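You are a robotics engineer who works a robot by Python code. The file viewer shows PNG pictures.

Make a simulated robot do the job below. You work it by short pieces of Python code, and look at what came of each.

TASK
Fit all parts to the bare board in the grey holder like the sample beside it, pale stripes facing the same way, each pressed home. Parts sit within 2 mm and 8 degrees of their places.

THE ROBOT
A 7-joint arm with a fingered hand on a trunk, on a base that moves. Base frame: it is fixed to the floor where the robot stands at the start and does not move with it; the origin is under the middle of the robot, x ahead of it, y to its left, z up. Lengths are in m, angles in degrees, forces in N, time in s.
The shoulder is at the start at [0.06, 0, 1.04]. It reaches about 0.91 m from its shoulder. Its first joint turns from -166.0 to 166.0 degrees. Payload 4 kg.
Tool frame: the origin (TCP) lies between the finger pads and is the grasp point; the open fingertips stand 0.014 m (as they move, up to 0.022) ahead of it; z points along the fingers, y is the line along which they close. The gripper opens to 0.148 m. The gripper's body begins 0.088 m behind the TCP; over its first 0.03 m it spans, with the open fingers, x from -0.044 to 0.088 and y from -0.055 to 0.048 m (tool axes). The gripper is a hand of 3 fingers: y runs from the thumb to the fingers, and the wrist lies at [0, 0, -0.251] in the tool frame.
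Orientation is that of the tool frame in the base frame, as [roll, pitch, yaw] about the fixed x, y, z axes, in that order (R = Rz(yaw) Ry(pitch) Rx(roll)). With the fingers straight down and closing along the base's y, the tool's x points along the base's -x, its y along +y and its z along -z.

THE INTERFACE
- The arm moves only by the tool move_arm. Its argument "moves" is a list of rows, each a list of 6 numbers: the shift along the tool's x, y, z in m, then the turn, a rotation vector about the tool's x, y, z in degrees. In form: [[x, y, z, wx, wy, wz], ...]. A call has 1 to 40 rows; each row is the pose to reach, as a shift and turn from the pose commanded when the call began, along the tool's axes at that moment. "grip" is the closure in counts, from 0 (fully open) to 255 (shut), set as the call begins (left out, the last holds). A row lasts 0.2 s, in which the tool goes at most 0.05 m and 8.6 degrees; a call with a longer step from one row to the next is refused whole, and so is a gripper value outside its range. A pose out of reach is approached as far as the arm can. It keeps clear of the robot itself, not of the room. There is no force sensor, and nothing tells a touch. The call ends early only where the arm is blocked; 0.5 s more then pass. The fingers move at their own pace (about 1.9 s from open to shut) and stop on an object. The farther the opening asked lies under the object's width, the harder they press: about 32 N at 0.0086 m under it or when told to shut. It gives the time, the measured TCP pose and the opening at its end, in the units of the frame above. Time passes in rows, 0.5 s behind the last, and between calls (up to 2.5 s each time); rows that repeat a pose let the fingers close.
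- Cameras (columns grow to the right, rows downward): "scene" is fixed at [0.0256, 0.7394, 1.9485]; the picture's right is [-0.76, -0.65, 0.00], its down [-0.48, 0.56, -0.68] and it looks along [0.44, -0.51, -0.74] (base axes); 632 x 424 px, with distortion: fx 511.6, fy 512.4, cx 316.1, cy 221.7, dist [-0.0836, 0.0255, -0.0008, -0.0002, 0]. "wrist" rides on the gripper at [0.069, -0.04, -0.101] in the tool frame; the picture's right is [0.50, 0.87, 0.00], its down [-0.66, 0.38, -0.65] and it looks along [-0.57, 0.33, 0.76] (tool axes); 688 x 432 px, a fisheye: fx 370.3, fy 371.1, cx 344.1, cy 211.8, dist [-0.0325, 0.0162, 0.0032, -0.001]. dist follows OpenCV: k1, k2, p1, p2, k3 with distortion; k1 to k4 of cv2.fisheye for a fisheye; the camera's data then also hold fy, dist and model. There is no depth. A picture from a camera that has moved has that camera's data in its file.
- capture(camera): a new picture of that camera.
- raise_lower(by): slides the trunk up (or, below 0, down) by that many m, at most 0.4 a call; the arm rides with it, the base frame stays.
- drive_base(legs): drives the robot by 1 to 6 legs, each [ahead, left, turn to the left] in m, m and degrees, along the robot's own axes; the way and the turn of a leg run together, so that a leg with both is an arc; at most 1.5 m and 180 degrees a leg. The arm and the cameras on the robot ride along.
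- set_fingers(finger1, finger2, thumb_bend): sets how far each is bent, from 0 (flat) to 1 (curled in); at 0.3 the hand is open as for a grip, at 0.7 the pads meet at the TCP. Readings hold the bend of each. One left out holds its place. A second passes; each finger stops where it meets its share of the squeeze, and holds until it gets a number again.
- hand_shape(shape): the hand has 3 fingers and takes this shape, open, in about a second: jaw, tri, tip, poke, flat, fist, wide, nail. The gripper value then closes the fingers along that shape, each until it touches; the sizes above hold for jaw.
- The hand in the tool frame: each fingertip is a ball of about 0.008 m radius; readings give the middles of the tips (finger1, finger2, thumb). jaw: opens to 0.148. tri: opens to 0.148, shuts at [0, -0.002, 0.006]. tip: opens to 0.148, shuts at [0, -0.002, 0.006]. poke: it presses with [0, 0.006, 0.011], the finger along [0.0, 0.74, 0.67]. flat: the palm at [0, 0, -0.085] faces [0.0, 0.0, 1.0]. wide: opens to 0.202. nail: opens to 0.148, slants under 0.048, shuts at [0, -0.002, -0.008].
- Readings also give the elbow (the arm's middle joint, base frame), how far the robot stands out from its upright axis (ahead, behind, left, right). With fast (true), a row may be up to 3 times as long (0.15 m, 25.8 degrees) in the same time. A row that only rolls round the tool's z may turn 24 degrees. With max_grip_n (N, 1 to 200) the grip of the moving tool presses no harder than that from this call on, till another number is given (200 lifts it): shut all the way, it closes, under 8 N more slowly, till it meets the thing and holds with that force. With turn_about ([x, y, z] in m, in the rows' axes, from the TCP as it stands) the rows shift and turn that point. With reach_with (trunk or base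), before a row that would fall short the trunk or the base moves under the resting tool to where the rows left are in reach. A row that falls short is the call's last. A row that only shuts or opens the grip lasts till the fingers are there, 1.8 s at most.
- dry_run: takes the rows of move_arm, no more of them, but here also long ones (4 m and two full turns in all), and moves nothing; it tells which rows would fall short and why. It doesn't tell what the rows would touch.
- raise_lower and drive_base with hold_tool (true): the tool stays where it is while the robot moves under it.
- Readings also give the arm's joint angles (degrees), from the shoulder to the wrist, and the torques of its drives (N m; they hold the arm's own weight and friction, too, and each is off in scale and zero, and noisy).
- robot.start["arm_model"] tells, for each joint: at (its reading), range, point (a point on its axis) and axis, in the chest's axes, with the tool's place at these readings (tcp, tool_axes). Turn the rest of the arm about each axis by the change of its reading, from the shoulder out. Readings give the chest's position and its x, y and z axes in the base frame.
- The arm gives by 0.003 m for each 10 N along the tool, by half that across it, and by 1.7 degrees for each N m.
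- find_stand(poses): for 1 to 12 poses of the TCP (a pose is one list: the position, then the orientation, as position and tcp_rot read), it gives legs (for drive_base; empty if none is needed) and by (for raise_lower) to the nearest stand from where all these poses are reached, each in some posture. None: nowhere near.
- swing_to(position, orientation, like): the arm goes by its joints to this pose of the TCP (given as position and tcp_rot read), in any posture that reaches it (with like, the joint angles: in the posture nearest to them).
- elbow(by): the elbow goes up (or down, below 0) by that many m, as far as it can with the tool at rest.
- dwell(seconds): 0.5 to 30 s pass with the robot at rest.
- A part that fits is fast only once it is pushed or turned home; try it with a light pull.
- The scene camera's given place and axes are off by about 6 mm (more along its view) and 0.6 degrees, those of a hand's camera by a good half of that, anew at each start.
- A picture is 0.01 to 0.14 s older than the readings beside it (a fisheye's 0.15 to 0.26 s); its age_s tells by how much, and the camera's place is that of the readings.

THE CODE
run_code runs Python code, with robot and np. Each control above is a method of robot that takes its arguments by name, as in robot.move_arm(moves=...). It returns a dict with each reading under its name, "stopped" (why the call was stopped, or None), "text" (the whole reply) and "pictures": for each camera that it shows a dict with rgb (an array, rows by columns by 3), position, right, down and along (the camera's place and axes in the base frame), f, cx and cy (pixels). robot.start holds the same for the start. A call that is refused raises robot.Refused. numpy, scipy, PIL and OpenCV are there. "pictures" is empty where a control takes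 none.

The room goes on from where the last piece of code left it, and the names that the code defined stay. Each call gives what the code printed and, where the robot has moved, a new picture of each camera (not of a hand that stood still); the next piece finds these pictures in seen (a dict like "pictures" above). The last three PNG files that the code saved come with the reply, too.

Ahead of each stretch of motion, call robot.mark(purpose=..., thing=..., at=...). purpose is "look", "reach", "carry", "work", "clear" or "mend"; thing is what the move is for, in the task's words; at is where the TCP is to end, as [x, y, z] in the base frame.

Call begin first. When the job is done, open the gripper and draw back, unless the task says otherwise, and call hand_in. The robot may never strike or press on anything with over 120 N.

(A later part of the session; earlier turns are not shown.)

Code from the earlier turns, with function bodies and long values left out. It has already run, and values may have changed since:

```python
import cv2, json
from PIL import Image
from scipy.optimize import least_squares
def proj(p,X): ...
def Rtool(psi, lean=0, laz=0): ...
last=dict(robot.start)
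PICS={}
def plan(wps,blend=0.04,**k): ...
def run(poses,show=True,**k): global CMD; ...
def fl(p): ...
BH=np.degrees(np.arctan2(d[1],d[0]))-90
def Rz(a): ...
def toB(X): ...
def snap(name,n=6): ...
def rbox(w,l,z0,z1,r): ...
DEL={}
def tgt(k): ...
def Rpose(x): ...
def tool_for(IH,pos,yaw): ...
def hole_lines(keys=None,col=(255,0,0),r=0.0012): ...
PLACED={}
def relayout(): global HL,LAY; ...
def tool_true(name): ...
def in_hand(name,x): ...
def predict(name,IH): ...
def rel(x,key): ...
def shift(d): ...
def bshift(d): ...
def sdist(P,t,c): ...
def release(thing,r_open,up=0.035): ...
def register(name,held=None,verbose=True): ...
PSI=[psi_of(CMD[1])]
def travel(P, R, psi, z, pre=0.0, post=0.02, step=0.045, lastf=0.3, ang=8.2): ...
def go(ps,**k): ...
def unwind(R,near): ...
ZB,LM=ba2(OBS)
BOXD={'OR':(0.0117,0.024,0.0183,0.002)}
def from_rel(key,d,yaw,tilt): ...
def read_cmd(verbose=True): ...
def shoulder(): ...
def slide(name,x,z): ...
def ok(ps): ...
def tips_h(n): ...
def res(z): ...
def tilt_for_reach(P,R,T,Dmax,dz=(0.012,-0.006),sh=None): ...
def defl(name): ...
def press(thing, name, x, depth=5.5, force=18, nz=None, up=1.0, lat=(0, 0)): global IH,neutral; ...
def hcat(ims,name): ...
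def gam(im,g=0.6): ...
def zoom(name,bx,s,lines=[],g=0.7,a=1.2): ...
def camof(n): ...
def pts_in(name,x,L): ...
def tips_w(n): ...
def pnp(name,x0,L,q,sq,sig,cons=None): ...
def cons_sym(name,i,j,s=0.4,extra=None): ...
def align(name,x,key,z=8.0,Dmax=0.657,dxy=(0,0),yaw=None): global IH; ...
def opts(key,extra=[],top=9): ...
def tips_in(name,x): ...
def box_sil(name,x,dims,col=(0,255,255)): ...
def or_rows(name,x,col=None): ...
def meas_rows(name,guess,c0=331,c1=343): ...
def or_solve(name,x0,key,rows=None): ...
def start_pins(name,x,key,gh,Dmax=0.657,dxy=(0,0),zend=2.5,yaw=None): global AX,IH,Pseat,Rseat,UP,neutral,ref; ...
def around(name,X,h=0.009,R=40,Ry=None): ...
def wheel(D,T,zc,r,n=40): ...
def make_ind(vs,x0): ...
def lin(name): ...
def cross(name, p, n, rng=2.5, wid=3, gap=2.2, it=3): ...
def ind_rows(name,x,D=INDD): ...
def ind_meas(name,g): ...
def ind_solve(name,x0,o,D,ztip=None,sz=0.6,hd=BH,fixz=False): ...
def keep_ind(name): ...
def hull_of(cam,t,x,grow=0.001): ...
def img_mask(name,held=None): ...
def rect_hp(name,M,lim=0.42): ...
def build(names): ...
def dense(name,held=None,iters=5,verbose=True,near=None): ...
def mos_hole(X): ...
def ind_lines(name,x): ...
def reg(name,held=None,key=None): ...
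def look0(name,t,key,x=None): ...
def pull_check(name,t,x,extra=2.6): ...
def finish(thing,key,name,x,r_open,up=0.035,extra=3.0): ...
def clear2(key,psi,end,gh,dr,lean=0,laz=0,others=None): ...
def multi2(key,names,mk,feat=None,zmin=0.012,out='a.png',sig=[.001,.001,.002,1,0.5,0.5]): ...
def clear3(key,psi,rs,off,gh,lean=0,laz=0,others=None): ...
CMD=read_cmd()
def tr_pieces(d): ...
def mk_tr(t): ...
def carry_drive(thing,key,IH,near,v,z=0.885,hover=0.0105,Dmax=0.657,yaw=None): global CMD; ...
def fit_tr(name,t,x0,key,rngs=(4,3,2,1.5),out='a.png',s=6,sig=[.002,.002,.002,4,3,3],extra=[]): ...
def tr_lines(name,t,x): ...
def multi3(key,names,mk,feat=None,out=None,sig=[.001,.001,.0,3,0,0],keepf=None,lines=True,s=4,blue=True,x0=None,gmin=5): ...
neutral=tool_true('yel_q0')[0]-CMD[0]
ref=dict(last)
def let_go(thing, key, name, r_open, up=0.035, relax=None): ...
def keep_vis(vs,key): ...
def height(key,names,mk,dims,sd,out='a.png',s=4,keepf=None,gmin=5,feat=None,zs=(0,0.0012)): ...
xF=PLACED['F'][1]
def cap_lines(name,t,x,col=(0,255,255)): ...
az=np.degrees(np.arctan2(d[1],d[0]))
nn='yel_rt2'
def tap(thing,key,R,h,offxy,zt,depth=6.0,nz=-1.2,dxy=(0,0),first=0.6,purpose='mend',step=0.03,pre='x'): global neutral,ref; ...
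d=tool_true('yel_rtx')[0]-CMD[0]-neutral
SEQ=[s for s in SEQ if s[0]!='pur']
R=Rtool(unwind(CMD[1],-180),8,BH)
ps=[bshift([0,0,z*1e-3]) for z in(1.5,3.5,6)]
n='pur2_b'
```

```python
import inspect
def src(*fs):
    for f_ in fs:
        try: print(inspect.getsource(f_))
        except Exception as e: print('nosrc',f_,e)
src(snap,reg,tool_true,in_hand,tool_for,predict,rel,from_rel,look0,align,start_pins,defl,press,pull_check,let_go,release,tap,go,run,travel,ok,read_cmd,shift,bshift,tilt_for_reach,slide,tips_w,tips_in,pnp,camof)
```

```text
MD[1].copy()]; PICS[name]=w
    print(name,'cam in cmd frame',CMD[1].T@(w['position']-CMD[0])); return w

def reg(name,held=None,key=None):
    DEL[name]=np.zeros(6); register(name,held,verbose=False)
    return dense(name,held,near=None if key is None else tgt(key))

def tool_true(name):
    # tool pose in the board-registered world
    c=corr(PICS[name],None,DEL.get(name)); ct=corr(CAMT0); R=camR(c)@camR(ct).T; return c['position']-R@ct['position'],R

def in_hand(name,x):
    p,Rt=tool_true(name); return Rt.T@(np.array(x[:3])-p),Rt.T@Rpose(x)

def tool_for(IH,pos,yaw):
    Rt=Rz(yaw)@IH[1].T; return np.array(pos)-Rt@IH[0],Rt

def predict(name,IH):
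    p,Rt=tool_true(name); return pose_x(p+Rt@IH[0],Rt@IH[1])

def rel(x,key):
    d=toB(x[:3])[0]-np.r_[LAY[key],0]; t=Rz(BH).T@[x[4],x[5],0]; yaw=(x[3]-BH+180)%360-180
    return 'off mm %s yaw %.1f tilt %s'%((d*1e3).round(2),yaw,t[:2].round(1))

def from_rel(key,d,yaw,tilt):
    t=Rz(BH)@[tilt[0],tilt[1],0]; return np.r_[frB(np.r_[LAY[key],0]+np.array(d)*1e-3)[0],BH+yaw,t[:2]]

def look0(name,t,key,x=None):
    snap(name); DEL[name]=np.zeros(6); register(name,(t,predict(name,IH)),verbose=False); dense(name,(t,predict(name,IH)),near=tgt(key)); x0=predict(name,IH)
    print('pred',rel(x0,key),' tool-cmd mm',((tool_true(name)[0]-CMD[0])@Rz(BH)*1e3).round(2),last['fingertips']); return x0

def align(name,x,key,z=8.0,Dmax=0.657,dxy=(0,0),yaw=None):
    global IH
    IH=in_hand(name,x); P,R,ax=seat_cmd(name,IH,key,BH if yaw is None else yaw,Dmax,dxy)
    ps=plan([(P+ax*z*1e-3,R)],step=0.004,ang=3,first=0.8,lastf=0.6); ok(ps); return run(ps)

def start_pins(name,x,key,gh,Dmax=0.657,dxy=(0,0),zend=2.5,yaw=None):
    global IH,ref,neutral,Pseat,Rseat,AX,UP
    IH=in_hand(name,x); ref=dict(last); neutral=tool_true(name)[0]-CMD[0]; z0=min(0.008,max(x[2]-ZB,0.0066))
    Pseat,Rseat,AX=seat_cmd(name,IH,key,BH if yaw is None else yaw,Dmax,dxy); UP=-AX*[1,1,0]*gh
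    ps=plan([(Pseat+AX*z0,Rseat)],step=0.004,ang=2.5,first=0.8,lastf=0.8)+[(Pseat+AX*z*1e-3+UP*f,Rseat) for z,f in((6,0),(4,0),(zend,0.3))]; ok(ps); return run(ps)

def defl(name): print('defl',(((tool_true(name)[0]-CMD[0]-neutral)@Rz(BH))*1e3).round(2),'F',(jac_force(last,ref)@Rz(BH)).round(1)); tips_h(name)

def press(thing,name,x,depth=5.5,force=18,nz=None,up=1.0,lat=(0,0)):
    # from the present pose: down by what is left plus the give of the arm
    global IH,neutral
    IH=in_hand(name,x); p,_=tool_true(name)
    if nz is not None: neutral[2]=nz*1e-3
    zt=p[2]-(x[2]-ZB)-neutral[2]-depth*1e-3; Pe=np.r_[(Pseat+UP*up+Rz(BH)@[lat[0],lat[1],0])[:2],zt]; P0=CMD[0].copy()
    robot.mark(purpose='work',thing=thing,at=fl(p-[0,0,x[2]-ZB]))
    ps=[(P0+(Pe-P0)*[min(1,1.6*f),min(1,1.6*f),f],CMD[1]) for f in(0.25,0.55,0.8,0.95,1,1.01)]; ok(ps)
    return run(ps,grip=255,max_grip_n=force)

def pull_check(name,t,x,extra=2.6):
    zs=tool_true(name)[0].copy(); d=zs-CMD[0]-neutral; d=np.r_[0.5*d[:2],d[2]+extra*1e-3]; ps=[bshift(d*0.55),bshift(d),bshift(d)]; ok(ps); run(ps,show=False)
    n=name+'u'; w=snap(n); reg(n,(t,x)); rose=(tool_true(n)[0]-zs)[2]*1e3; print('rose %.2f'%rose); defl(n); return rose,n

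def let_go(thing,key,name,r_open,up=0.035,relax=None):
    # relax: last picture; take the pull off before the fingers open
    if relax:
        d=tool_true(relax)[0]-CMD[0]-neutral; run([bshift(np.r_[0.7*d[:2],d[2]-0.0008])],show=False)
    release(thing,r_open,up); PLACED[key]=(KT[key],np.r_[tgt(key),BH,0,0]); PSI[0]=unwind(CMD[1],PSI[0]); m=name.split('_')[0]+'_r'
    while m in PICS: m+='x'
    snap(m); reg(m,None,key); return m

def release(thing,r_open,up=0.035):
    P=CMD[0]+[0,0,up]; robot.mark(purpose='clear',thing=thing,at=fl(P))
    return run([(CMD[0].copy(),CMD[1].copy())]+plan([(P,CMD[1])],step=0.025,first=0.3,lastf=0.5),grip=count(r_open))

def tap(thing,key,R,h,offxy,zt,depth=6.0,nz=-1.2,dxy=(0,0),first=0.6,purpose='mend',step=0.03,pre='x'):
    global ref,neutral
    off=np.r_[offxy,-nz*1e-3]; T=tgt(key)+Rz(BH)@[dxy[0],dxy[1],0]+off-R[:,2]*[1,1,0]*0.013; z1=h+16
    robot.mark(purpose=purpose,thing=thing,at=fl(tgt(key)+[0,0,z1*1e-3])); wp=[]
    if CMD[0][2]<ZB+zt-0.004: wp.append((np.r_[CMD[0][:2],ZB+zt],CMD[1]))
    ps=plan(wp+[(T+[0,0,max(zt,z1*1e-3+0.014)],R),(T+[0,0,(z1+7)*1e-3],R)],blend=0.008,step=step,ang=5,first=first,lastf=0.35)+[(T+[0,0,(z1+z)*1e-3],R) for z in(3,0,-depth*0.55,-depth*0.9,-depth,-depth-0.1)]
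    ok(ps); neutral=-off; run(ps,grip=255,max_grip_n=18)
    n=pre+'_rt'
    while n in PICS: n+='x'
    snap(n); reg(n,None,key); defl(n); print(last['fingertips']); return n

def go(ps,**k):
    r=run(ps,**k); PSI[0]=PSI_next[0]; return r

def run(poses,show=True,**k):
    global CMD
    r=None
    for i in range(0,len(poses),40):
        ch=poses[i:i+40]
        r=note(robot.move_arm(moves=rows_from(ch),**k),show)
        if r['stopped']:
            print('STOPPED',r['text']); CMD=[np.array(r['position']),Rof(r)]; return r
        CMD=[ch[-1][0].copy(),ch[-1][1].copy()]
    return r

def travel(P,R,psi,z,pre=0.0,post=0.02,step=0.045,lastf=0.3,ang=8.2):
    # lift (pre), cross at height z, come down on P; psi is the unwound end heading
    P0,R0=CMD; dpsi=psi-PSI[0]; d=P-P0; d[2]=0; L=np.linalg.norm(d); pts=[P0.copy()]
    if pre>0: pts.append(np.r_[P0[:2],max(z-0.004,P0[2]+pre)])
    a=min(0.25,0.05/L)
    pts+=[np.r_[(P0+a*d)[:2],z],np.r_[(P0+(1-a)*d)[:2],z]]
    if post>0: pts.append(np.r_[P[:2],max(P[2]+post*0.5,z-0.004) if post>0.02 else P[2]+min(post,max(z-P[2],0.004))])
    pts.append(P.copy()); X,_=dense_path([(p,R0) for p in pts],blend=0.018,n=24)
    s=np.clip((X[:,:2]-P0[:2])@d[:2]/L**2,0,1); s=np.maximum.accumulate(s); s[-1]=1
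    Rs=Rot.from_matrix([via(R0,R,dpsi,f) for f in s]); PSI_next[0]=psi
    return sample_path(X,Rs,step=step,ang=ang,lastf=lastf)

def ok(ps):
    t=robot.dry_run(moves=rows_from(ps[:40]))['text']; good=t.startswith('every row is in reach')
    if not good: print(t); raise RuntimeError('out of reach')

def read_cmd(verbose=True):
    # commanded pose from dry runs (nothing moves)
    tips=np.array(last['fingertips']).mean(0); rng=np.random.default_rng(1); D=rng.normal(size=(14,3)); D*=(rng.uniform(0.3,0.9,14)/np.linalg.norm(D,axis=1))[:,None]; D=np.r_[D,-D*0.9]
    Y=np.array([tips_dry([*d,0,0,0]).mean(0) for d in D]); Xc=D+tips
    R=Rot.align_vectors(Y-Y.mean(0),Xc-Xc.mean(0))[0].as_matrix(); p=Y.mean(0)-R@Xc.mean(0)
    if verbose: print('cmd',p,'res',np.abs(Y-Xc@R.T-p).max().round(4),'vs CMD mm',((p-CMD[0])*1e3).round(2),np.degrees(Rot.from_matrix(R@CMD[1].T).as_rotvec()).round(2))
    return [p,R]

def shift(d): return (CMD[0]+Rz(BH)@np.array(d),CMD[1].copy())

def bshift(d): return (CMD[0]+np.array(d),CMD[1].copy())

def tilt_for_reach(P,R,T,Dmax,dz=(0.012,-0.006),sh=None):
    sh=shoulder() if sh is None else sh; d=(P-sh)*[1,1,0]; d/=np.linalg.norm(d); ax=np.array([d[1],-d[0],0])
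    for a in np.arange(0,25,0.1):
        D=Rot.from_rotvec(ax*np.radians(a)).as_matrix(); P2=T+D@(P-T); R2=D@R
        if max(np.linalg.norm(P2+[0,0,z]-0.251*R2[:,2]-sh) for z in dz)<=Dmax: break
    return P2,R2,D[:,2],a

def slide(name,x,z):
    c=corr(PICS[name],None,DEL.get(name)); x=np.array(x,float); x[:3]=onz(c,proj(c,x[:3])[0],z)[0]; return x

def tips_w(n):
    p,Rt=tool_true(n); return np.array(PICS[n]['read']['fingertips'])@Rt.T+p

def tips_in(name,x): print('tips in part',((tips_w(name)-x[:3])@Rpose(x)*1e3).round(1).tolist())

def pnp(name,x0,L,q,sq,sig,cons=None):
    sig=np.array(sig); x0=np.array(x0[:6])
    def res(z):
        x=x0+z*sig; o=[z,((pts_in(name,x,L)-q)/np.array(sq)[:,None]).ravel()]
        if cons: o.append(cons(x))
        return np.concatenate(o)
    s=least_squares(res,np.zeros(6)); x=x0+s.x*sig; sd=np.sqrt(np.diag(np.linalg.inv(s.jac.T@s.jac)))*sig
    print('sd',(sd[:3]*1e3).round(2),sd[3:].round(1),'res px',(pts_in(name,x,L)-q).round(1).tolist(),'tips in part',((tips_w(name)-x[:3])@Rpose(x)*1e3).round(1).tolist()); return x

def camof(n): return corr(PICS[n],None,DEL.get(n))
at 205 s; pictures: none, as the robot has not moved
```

```python
print(CMD[0],last['position'])
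n='pur2_b'; print(PICS[n]['read']['position'],PICS[n]['read']['clock'])
T=tips_w(n); print('tips',T, (T[:,2]-ZB)*1e3)
c=T.mean(0)
x0=np.r_[c[0],c[1],c[2]-0.0235,BH,0,0]
DEL[n]=np.zeros(6); register(n,('PUR',x0),verbose=True); dense(n,('PUR',x0))
tips_h(n); print('tool',toB(tool_true(n)[0]),'tips B',toB(tips_w(n))*1e3)
Image.fromarray(gam(PICS[n]['rgb'],0.7)[::-1,::-1]).resize((1376,864),Image.BICUBIC).save('a.png')
bx=(280,110,395,230)
hcat([zoom(n,bx,8),zoom('yel_rt2',bx,8)],'b.png')
print(tool_true('yel_rt2')[0],toB(tips_w('yel_rt2'))*1e3,PICS['yel_rt2']['read']['fingertips'])
```

```text
[ 0.9901 -0.1315  0.858 ] [0.9894, -0.1323, 0.8574]
[0.9894, -0.1323, 0.8574] 205.3
tips [[ 1.0036 -0.1374  0.8536]
 [ 0.9846 -0.1352  0.8531]
 [ 0.9908 -0.119   0.8534]] [45.5729 45.0858 45.3992]
pur2_b holes 15 med px 0.10 max 0.56 del [-0.65  0.53  0.93 -0.14 -0.4  -1.16]
pur2_b dense n 59061 corr 0.90 del [-0.41  0.46  0.73 -0.34 -1.7  -1.  ] last step 0.00
pur2_b TCP over board 49.3 tip centres [45.2 44.8 45.1]
tool [[0.0611 0.0952 0.0493]] tips B [[ 69.0809  84.6761  45.2377]
 [ 54.0011  96.4148  44.7787]
 [ 67.6677 106.991   45.1083]]
[ 0.9389 -0.2125  0.8358] [[-17.1458  42.2458  22.6897]
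 [-34.1713  53.3716  23.7321]
 [-17.7963  65.502   24.0511]] [[0.0118, 0.006, 0.0052], [-0.0085, 0.0049, 0.004], [-0.0004, -0.0138, 0.0037]]
at 205 s; pictures: a.png, b.png
```

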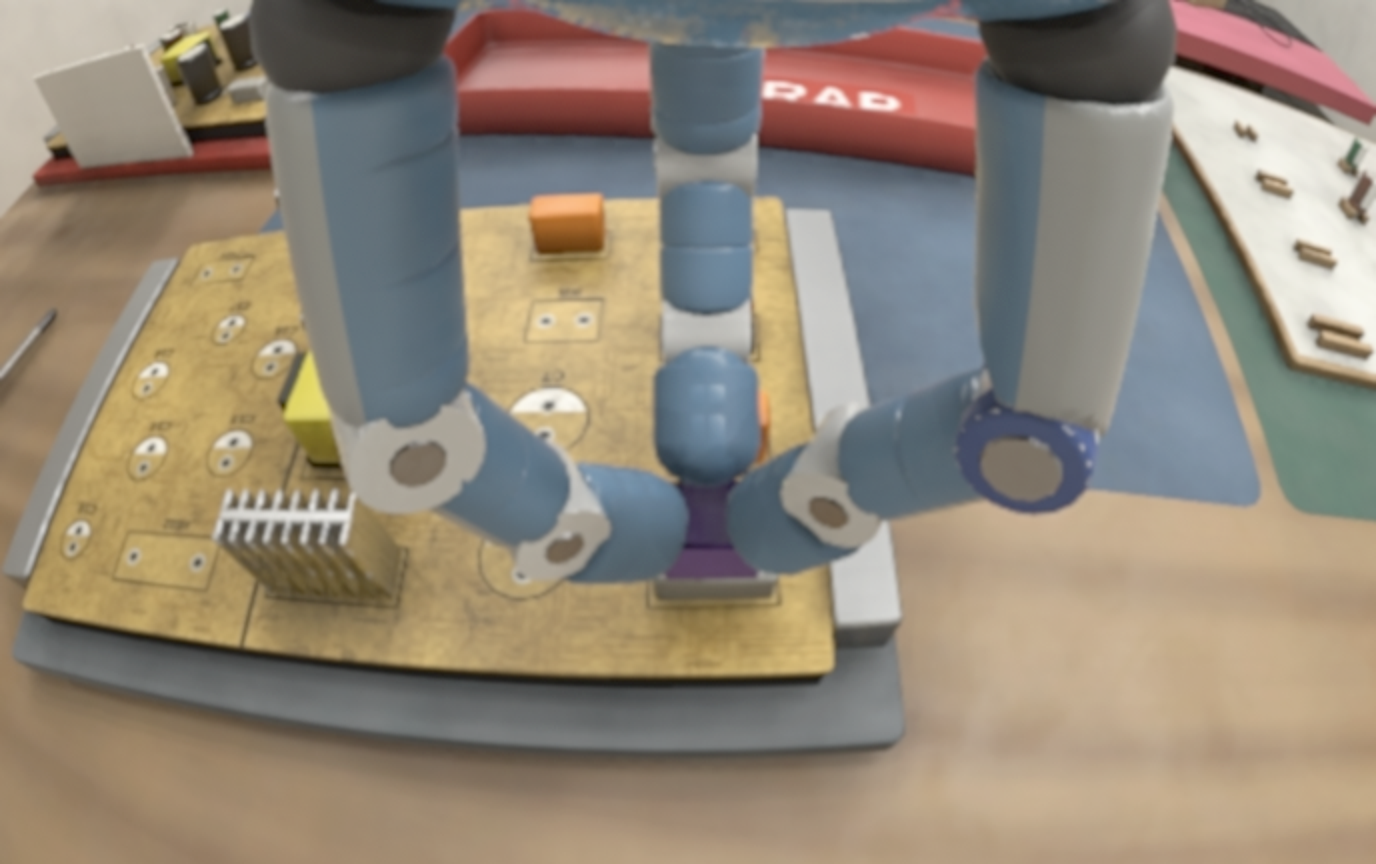

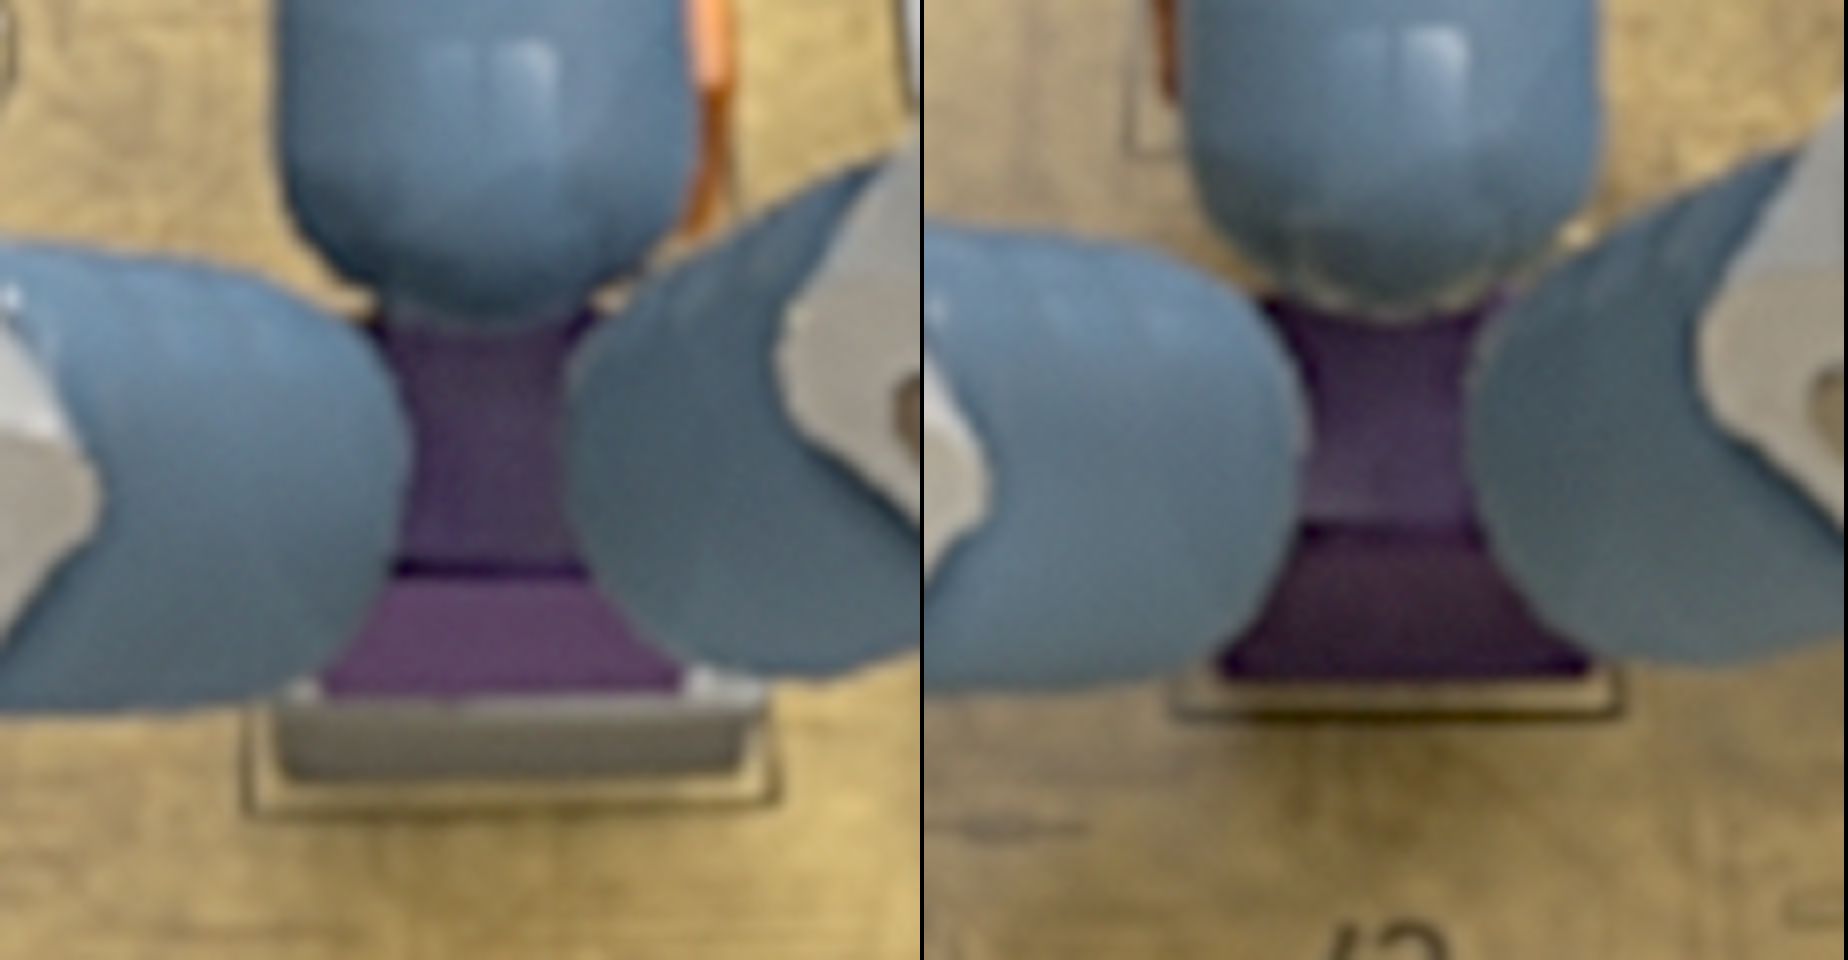

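```python
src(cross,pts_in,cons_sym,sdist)
print(BOXD)
bx=(305,135,370,205)
xs=np.r_[tgt('PUR'),BH,0,0]
def edges(x,col=(0,255,255)):
    w_,l,h,r=BOXD['PUR']; k=r*0.293; R=Rpose(x)
    L=[np.array([[w_/2-k,-l/2+k,h-k],[w_/2-k,l/2-k,h-k]]),np.array([[-w_/2+k,-l/2+k,h-k],[-w_/2+k,l/2-k,h-k]])]
    return [(q@R.T+x[:3],col) for q in L]
hcat([zoom('pur2_b',bx,13),zoom('yel_rt2',bx,13,box_sil('yel_rt2',xs,BOXD['PUR'])+edges(xs))],'a.png')
for n in('pur2_b','yel_rt2'):
    im=PICS[n]['rgb'].astype(float)
    print(n); 
    for r_ in range(138,196): print(r_,im[r_,332:338].mean(0).round(0),end=' | ')
    print()
```

```text
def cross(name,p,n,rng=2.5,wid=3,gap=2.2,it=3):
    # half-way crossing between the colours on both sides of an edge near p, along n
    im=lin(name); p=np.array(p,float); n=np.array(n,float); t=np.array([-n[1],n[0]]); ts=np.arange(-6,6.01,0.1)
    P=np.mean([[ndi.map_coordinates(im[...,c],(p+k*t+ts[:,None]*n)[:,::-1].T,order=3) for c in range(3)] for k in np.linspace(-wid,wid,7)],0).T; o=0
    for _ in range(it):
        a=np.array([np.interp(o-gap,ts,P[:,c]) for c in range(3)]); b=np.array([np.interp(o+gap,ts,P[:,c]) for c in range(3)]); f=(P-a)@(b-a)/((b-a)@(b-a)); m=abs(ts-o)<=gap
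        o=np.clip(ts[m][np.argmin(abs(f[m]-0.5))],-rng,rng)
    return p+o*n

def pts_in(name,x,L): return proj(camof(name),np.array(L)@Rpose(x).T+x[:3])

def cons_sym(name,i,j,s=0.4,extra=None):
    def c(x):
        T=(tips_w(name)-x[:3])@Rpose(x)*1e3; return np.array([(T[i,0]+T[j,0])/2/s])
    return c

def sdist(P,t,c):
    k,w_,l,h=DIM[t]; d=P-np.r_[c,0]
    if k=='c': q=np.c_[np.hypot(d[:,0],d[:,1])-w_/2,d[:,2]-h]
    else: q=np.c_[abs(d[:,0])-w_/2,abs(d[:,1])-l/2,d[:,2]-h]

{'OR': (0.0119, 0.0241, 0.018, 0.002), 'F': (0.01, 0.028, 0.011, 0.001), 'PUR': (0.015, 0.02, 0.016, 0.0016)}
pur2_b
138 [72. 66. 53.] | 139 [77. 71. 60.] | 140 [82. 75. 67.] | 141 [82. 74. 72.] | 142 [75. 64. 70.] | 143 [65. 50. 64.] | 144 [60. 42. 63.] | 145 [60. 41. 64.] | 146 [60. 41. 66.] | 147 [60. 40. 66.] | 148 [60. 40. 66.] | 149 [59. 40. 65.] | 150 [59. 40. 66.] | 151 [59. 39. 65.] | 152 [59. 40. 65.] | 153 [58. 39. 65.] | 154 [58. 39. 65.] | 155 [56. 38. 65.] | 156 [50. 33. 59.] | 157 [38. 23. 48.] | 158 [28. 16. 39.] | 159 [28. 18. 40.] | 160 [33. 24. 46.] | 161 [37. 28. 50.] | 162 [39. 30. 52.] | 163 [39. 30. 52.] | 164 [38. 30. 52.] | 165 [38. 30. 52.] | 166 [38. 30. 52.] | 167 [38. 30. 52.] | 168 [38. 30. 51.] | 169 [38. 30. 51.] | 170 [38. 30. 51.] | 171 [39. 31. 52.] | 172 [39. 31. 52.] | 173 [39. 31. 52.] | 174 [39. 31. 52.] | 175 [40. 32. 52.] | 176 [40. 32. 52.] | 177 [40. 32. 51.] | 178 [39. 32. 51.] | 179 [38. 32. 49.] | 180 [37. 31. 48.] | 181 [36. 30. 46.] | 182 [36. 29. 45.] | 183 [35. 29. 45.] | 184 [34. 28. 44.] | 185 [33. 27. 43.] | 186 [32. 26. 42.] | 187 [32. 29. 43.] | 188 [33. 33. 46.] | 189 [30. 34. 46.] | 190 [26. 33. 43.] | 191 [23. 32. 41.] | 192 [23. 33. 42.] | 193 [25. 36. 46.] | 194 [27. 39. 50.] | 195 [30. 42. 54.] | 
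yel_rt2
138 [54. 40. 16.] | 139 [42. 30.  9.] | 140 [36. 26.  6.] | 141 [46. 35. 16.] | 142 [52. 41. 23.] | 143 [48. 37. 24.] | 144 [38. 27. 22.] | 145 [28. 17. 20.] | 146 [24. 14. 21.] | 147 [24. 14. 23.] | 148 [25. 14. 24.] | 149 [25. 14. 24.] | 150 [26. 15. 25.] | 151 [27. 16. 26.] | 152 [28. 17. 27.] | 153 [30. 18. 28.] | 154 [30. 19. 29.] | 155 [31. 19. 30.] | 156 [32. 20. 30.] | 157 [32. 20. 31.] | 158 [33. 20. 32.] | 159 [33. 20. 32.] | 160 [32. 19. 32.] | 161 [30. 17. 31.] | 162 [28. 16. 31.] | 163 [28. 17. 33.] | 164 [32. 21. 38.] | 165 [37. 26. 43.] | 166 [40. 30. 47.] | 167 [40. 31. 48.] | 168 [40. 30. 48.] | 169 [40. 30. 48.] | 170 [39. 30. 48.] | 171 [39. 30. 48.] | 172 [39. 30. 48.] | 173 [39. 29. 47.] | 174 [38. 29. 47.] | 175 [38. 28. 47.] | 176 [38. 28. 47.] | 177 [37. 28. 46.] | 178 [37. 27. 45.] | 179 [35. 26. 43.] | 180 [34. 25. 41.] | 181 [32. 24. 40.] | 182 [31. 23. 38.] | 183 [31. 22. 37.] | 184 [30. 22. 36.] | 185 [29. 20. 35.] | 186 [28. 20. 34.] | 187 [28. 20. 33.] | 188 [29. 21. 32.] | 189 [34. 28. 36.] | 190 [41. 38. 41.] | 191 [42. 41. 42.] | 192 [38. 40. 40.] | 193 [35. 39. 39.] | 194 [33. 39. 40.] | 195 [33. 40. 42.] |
at 205 s; pictures: a.png
```

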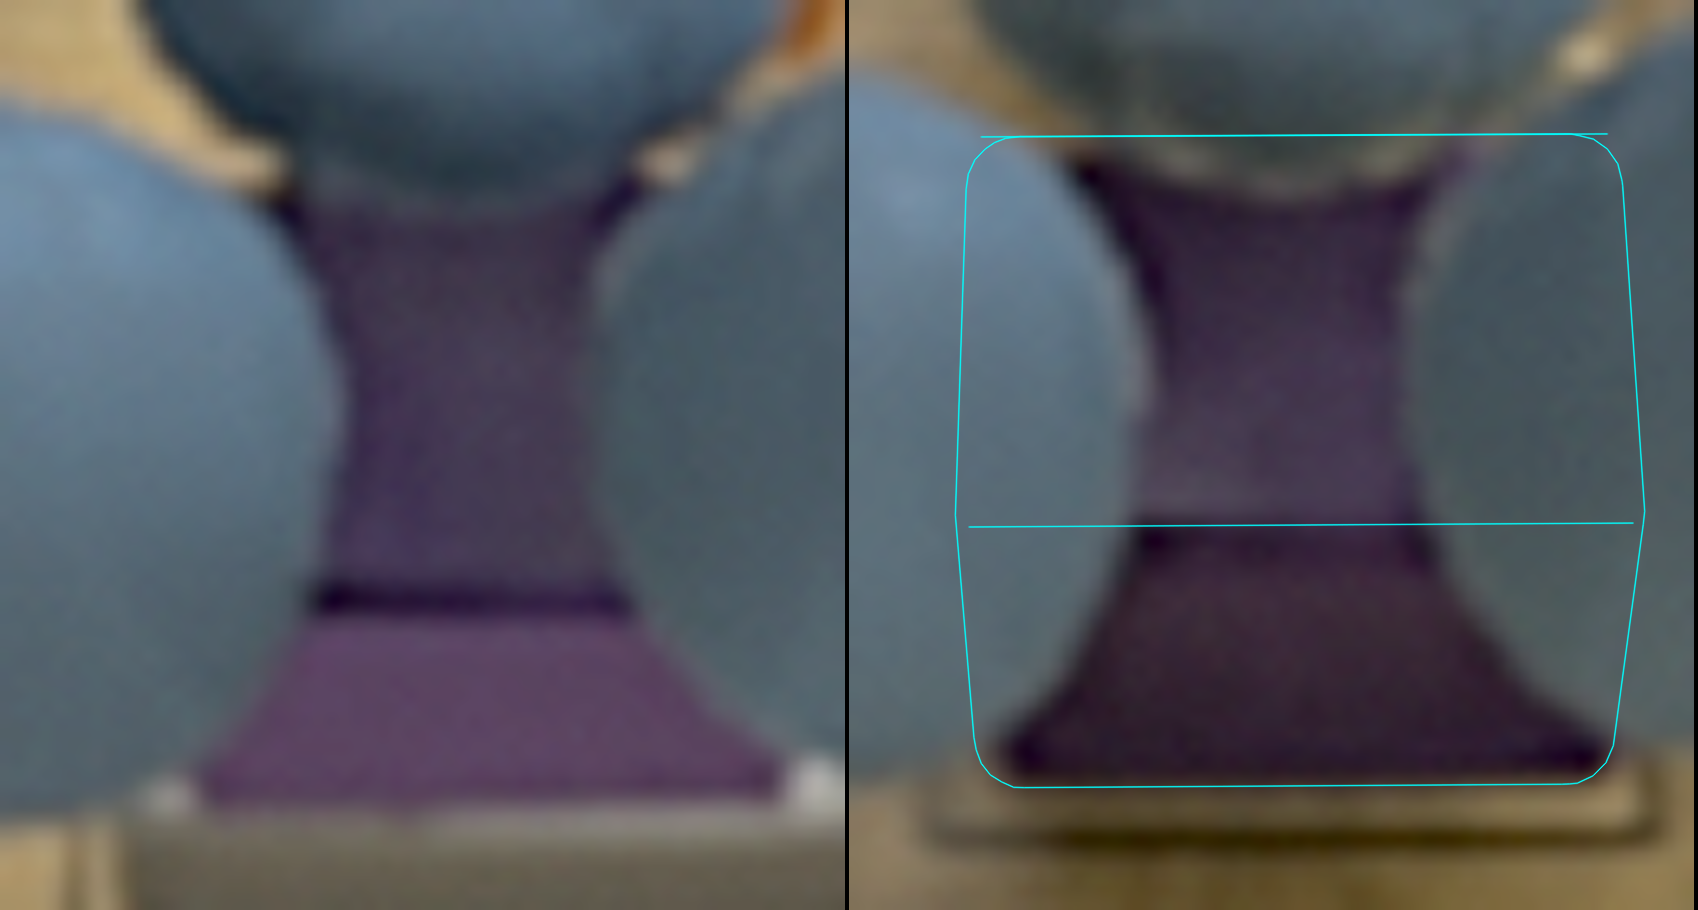

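```python
n='pur2_b'
p,Rt=tool_true(n); T=tips_w(n)
# rough pose: as in the seated reference, tipped about 7 deg
p0,R0=tool_true('yel_rt2'); IH=(R0.T@(tgt('PUR')-p0),R0.T@Rz(BH)); xp=predict(n,IH); print(rel(xp,'F'))
Pt=tgt('PUR')-Rt@IH[0]+(CMD[0]-p)*[1,1,0]+[0.0015,0.001,0]; print(Pt,CMD[0])
zt=CMD[0][2]+0.012
robot.mark(purpose='mend',thing='purple part',at=fl(Pt))
ps=plan([(np.r_[CMD[0][:2],zt],CMD[1]),(np.r_[Pt[:2],zt],CMD[1]),(Pt+[0,0,0.0135],CMD[1])],blend=0.012,step=0.022,first=0.35,lastf=0.25); ok(ps); print(len(ps))
for q in ps: print((toB(q[0])[0]*1e3).round(1))
```

```text
off mm [ 1.54 -2.14 21.64] yaw -0.0 tilt [-0.9 -5. ]
[ 0.938  -0.2115  0.8356] [ 0.9901 -0.1315  0.858 ]
8
[61.3 96.  57.5]
[49.4 90.3 62. ]
[30.2 81.1 62. ]
[11.1 71.9 62. ]
[-8.1 62.7 62. ]
[-23.2  55.5  57.8]
[-24.6  54.8  46.4]
[-24.6  54.8  41.1]
at 205 s; pictures: scene, wrist
```

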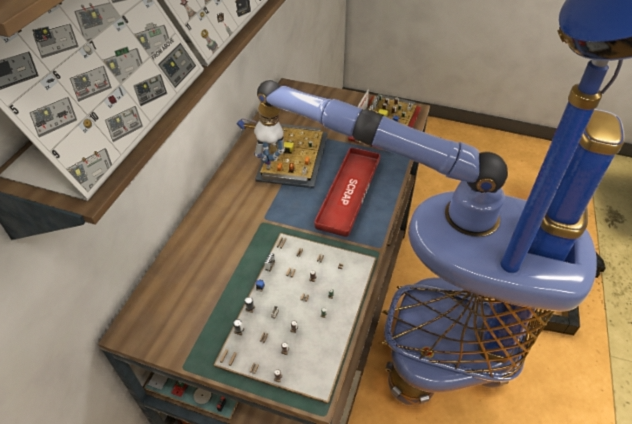

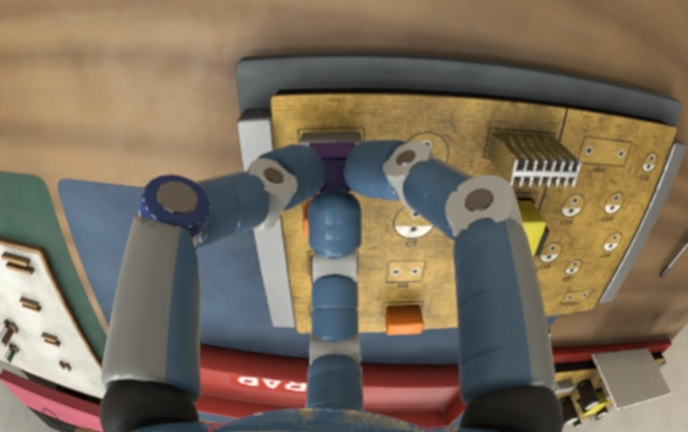

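```python
robot.mark(purpose='mend',thing='purple part',at=fl(Pt))
run(ps); PSI[0]=unwind(CMD[1],PSI[0])
x0=look0('pur2_c','PUR','PUR'); tips_h('pur2_c')
bx=(295,120,380,215)
hcat([zoom('pur2_c',bx,10),zoom('pur2_c',bx,10,box_sil('pur2_c',x0,BOXD['PUR'])+edges(x0)+hole_lines(['PUR']))],'a.png')
```

```text
t 207.1 pos [0.9379, -0.2124, 0.8497] rot [-178.5, -5.2, 1.1] gap 0.0149 stopped None 
  q [-13.6, 60.9, -51.9, 69.3, 49.9, 66.0, 72.6] base [0.2854, -0.3421, 22.5] chest [0.2859, -0.3429, 1.0382]
pur2_c cam in cmd frame [ 0.0696 -0.0386 -0.099 ]
pur2_c dense n 67304 corr 0.93 del [-1.25  2.56 -2.6   2.35  0.65 -1.39] last step 0.00
pred off mm [ 1.93  0.71 15.41] yaw -0.0 tilt [-0.9 -5. ]  tool-cmd mm [-0.25 -0.26  1.91] [[0.0118, 0.0052, 0.005], [-0.0071, 0.0026, 0.0038], [-0.0006, -0.0134, 0.0045]]
pur2_c TCP over board 43.1 tip centres [39.  38.5 38.9]
at 207 s; pictures: scene, wrist, a.png
```

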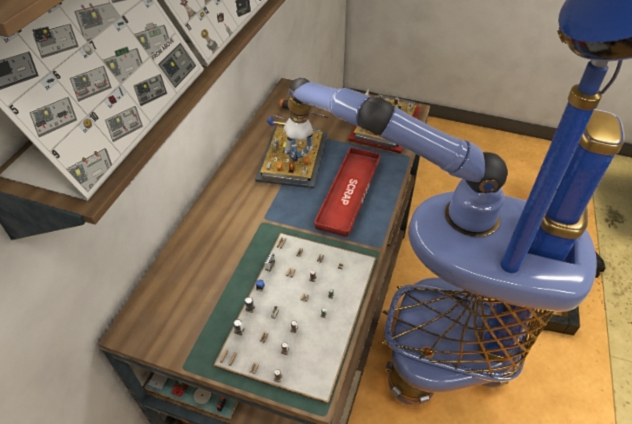

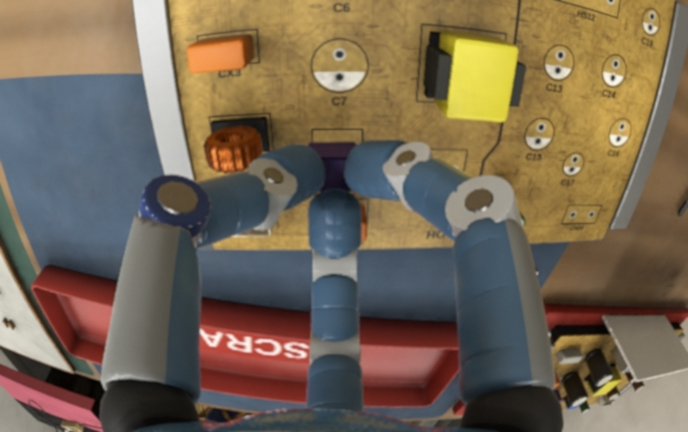

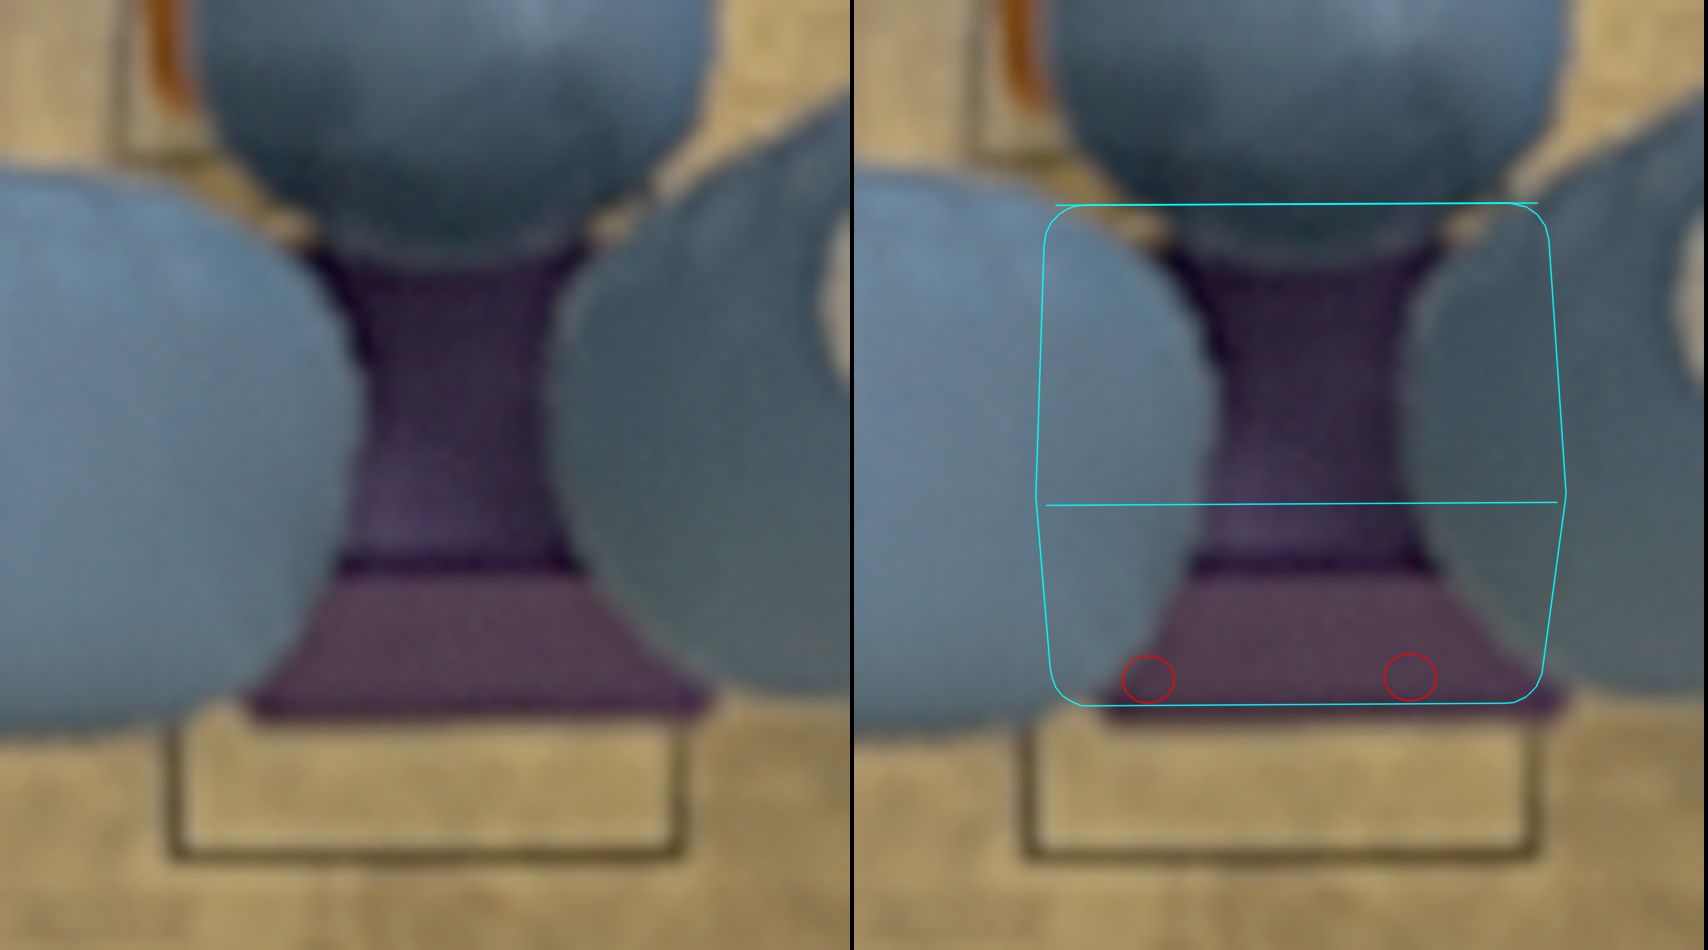

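```python
def pur_meas(n,g):
    # g: guesses (bottom row, left col, right col, dark ridge row, far row, far cols)
    im=lin(n); o={}
    cm=(g[1]+g[2])/2
    o['b']=[cross(n,(cm+d,g[0]),(0,1),wid=3) for d in(-14,14)]
    o['s']=[cross(n,(c,g[0]+2.0),(1,0),wid=0.3,gap=2.0) for c in(g[1],g[2])]
    return o
for n,g in (('yel_rt2',(143.7,311.5,358.3)),('pur2_b',(142.4,309.6,354.7)),('pur2_c',(142.3,308.2,355))):
    o=pur_meas(n,g); print(n,np.round(o['b'],2).tolist(),np.round(o['s'],2).tolist())
    im=PICS[n]['rgb'].astype(float)
    for c in (328,334,340): print('  col',c,im[155:169,c-1:c+2].mean((1,2)).round(0))
    for c in (319,320,321,349,350,351): print('  far col',c,im[187:197,c,0].round(0))
```

```text
yel_rt2 [[320.9, 143.9], [348.9, 143.8]] [[311.0, 145.7], [358.6, 145.7]]
  col 328 [26. 27. 28. 28. 28. 28. 26. 25. 26. 29. 33. 36. 38. 40.]
  col 334 [26. 27. 27. 28. 29. 27. 26. 26. 27. 31. 36. 39. 40. 40.]
  col 340 [26. 27. 28. 29. 29. 27. 25. 24. 24. 29. 37. 42. 43. 42.]
  far col 319 [40. 43. 43. 44. 45. 50. 55. 60. 61. 58.]
  far col 320 [42. 44. 45. 46. 48. 52. 59. 62. 60. 54.]
  far col 321 [43. 46. 47. 48. 50. 53. 59. 60. 56. 50.]
  far col 349 [25. 21. 19. 19. 22. 27. 35. 40. 39. 36.]
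  far col 350 [39. 30. 22. 19. 20. 27. 37. 42. 41. 37.]
  far col 351 [53. 44. 34. 24. 21. 29. 42. 49. 48. 42.]
pur2_b [[318.15, 142.7], [346.15, 142.1]] [[308.4, 144.4], [354.7, 144.4]]
  col 328 [53. 49. 40. 33. 34. 38. 40. 40. 40. 40. 41. 42. 41. 41.]
  col 334 [53. 47. 36. 27. 29. 34. 38. 41. 41. 40. 41. 40. 41. 40.]
  col 340 [53. 48. 36. 26. 26. 32. 38. 41. 41. 41. 40. 39. 38. 37.]
  far col 319 [47. 47. 45. 49. 67. 77. 64. 42. 31. 30.]
  far col 320 [46. 42. 37. 38. 50. 58. 49. 35. 30. 31.]
  far col 321 [42. 35. 27. 27. 34. 40. 36. 31. 31. 32.]
  far col 349 [47. 40. 43. 62. 83. 89. 69. 40. 24. 20.]
  far col 350 [ 59.  54.  57.  76. 103. 112.  88.  53.  30.  22.]
  far col 351 [ 67.  65.  69.  87. 114. 126. 105.  68.  40.  27.]
pur2_c [[317.6, 141.4], [345.6, 140.8]] [[307.8, 144.3], [355.4, 144.3]]
  col 328 [43. 39. 31. 25. 25. 26. 27. 27. 27. 26. 26. 26. 27. 26.]
  col 334 [43. 39. 31. 25. 28. 32. 35. 37. 36. 35. 34. 33. 32. 32.]
  col 340 [43. 40. 32. 28. 32. 38. 43. 44. 43. 42. 42. 41. 39. 37.]
  far col 319 [41. 43. 45. 51. 60. 63. 51. 35. 26. 25.]
  far col 320 [41. 38. 38. 42. 49. 49. 41. 31. 26. 25.]
  far col 321 [37. 31. 27. 30. 35. 36. 31. 27. 26. 27.]
  far col 349 [43. 34. 32. 41. 51. 54. 43. 27. 20. 17.]
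  far col 350 [53. 47. 45. 53. 65. 69. 56. 36. 23. 18.]
  far col 351 [59. 56. 56. 62. 75. 79. 66. 43. 28. 21.]
at 207 s; pictures: none, as the robot has not moved
```

```python
def pur_feat(n,x,cols):
    w_,l,h,r=BOXD['PUR']; k=r*0.293; cam=camof(n); R=Rpose(x)
    P=rbox(w_,l,0,h,r)@R.T+x[:3]; q=proj(cam,P); H=q[cv2.convexHull(q.astype(np.float32),returnPoints=False)[:,0]]; H=np.r_[H,H[:1]]
    def cut(ax,v):
        o=[]
        for a,b in zip(H[:-1],H[1:]):
            if (a[ax]-v)*(b[ax]-v)<=0 and a[ax]!=b[ax]: o.append(a[1-ax]+(b[1-ax]-a[1-ax])*(v-a[ax])/(b[ax]-a[ax]))
        return (min(o),max(o)) if o else (0,0)
    b=[cut(0,c)[0] for c in cols]; s=cut(1,np.mean(b)+3.0); far=cut(0,np.mean(cols))[1]
    rd=proj(cam,np.array([[w_/2-k,0,h-k]])@R.T+x[:3])[0][1]
    return np.r_[b,(s[0]+s[1])/2,s[1]-s[0],rd,far]
xs=np.r_[tgt('PUR'),BH,0,0]
fr=pur_feat('yel_rt2',xs,(320.9,348.9)); print('ref model',fr.round(2),'meas 143.9 143.8 334.8 47.6 162.3 193')
Tref=(tips_w('yel_rt2')-xs[:3])@Rpose(xs)*1e3; print(Tref.round(1))
def pur_fit(n,meas,cols,x0,zs=0.6):
    sig=np.array([.003,.003,.002,4,6,8]); sq=np.array([.35,.35,.4,1.5,.5,.8])
    def res(z):
        x=x0+z*sig; T=(tips_w(n)-x[:3])@Rpose(x)*1e3
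        return np.r_[z,(pur_feat(n,x,cols)-meas)/sq,((T[0,2]+T[2,2])/2-(Tref[0,2]+Tref[2,2])/2)/zs,((T[0,2]-T[2,2])-(Tref[0,2]-Tref[2,2]))/1.2,(T[0,1]+T[2,1])/2/0.6]
    s=least_squares(res,np.zeros(6),diff_step=None,x_scale=1,jac='3-point'); x=x0+s.x*sig; sd=np.sqrt(np.diag(np.linalg.inv(s.jac.T@s.jac)))*sig
    print(n,rel(x,'PUR'),'sd',(sd[:3]*1e3).round(2),sd[3:].round(1),'res',s.fun[6:].round(1)); tips_in(n,x); return x
meas=np.array([141.5,140.9,331.6,47.6+(fr[3]-47.6),158.2+(fr[4]-162.3),190.5+0.7])
x=pur_fit('pur2_c',meas,(317.6,345.6),x0)
hcat([zoom('pur2_c',bx,10,box_sil('pur2_c',x,BOXD['PUR'])+edges(x)+hole_lines(['PUR']))],'a.png')
print({k:(v*1e3).round(1) for k,v in HL.items() if k[0]=='PUR'})
```

```text
ref model [144.14 143.96 335.25  49.01 164.03 194.1 ] meas 143.9 143.8 334.8 47.6 162.3 193
[[  6.7 -11.6  22.7]
 [-10.3  -0.5  23.7]
 [  6.1  11.6  24.1]]
pur2_c off mm [ 3.06  2.23 15.37] yaw -0.1 tilt [ 1.  -3.3] sd [0.27 0.23 0.58] [1.2 1.3 1.1] res [ 0.   0.   0.3  0.   0.1 -0.2 -0.   1.5 -0.8]
tips in part [[5.3, -11.7, 23.6], [-9.8, 0.0, 23.8], [3.9, 10.6, 23.2]]
{('PUR', 0): array([-23.8,  59.9,   0. ]), ('PUR', 1): array([-23.9,  47.9,   0. ])}
at 207 s; pictures: a.png
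```

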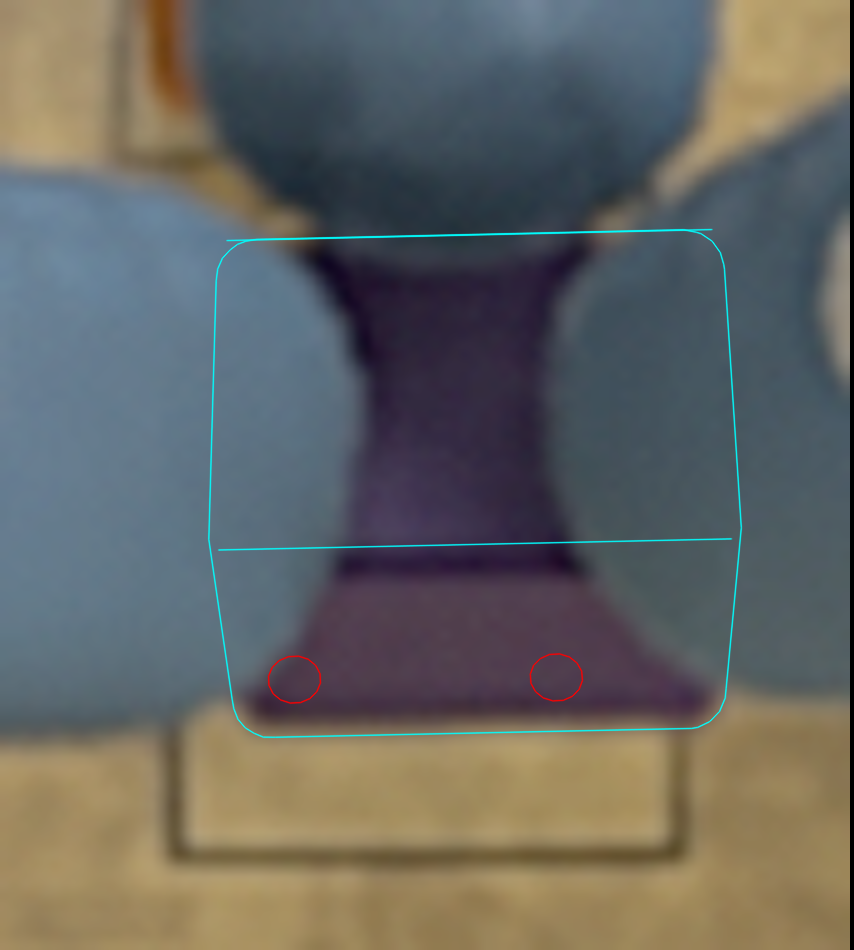

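```python
x=from_rel('PUR',[3.0,2.15,15.4],-0.1,[0.6,-2.8])
align('pur2_c',x,'PUR',z=8.0)
x0=look0('pur2_d','PUR','PUR'); tips_h('pur2_d')
o=pur_meas('pur2_d',(142.3,308.2,355)); print(np.round(o['b'],2).tolist(),np.round(o['s'],2).tolist())
im=PICS['pur2_d']['rgb'].astype(float)
for c in (328,334,340): print('  col',c,im[155:169,c-1:c+2].mean((1,2)).round(0))
hcat([zoom('pur2_d',bx,10),zoom('pur2_d',bx,10,box_sil('pur2_d',x0,BOXD['PUR'])+edges(x0)+hole_lines(['PUR']))],'a.png')
```

```text
part tilt for reach 0.0 hand lean 3.2
t 208.2 pos [0.9375, -0.2139, 0.8436] rot [179.8, -3.2, 1.3] gap 0.0146 stopped None 
  q [-12.8, 62.9, -52.1, 66.1, 48.5, 68.4, 74.5] base [0.2854, -0.3421, 22.5] chest [0.2857, -0.3428, 1.0382]
pur2_d cam in cmd frame [ 0.0705 -0.0383 -0.1014]
pur2_d dense n 65087 corr 0.93 del [-1.66 -0.23  1.1  -0.71 -1.24  0.66] last step 0.00
pred off mm [0.66 0.02 5.73] yaw -0.1 tilt [ 0.1 -0.1]  tool-cmd mm [ 0.36 -0.3  -0.36] [[0.0118, 0.0052, 0.005], [-0.0071, 0.0026, 0.0038], [-0.0006, -0.0134, 0.0045]]
pur2_d TCP over board 33.6 tip centres [29.2 29.4 29. ]
[[317.6, 140.9], [345.6, 140.6]] [[308.3, 144.3], [355.7, 144.3]]
  col 328 [33. 31. 24. 19. 19. 19. 20. 21. 22. 23. 25. 26. 26. 26.]
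  col 334 [34. 31. 23. 15. 17. 23. 30. 33. 33. 32. 32. 31. 31. 31.]
  col 340 [36. 32. 25. 19. 21. 29. 36. 39. 39. 38. 37. 36. 35. 33.]
at 208 s; pictures: scene, wrist, a.png
```

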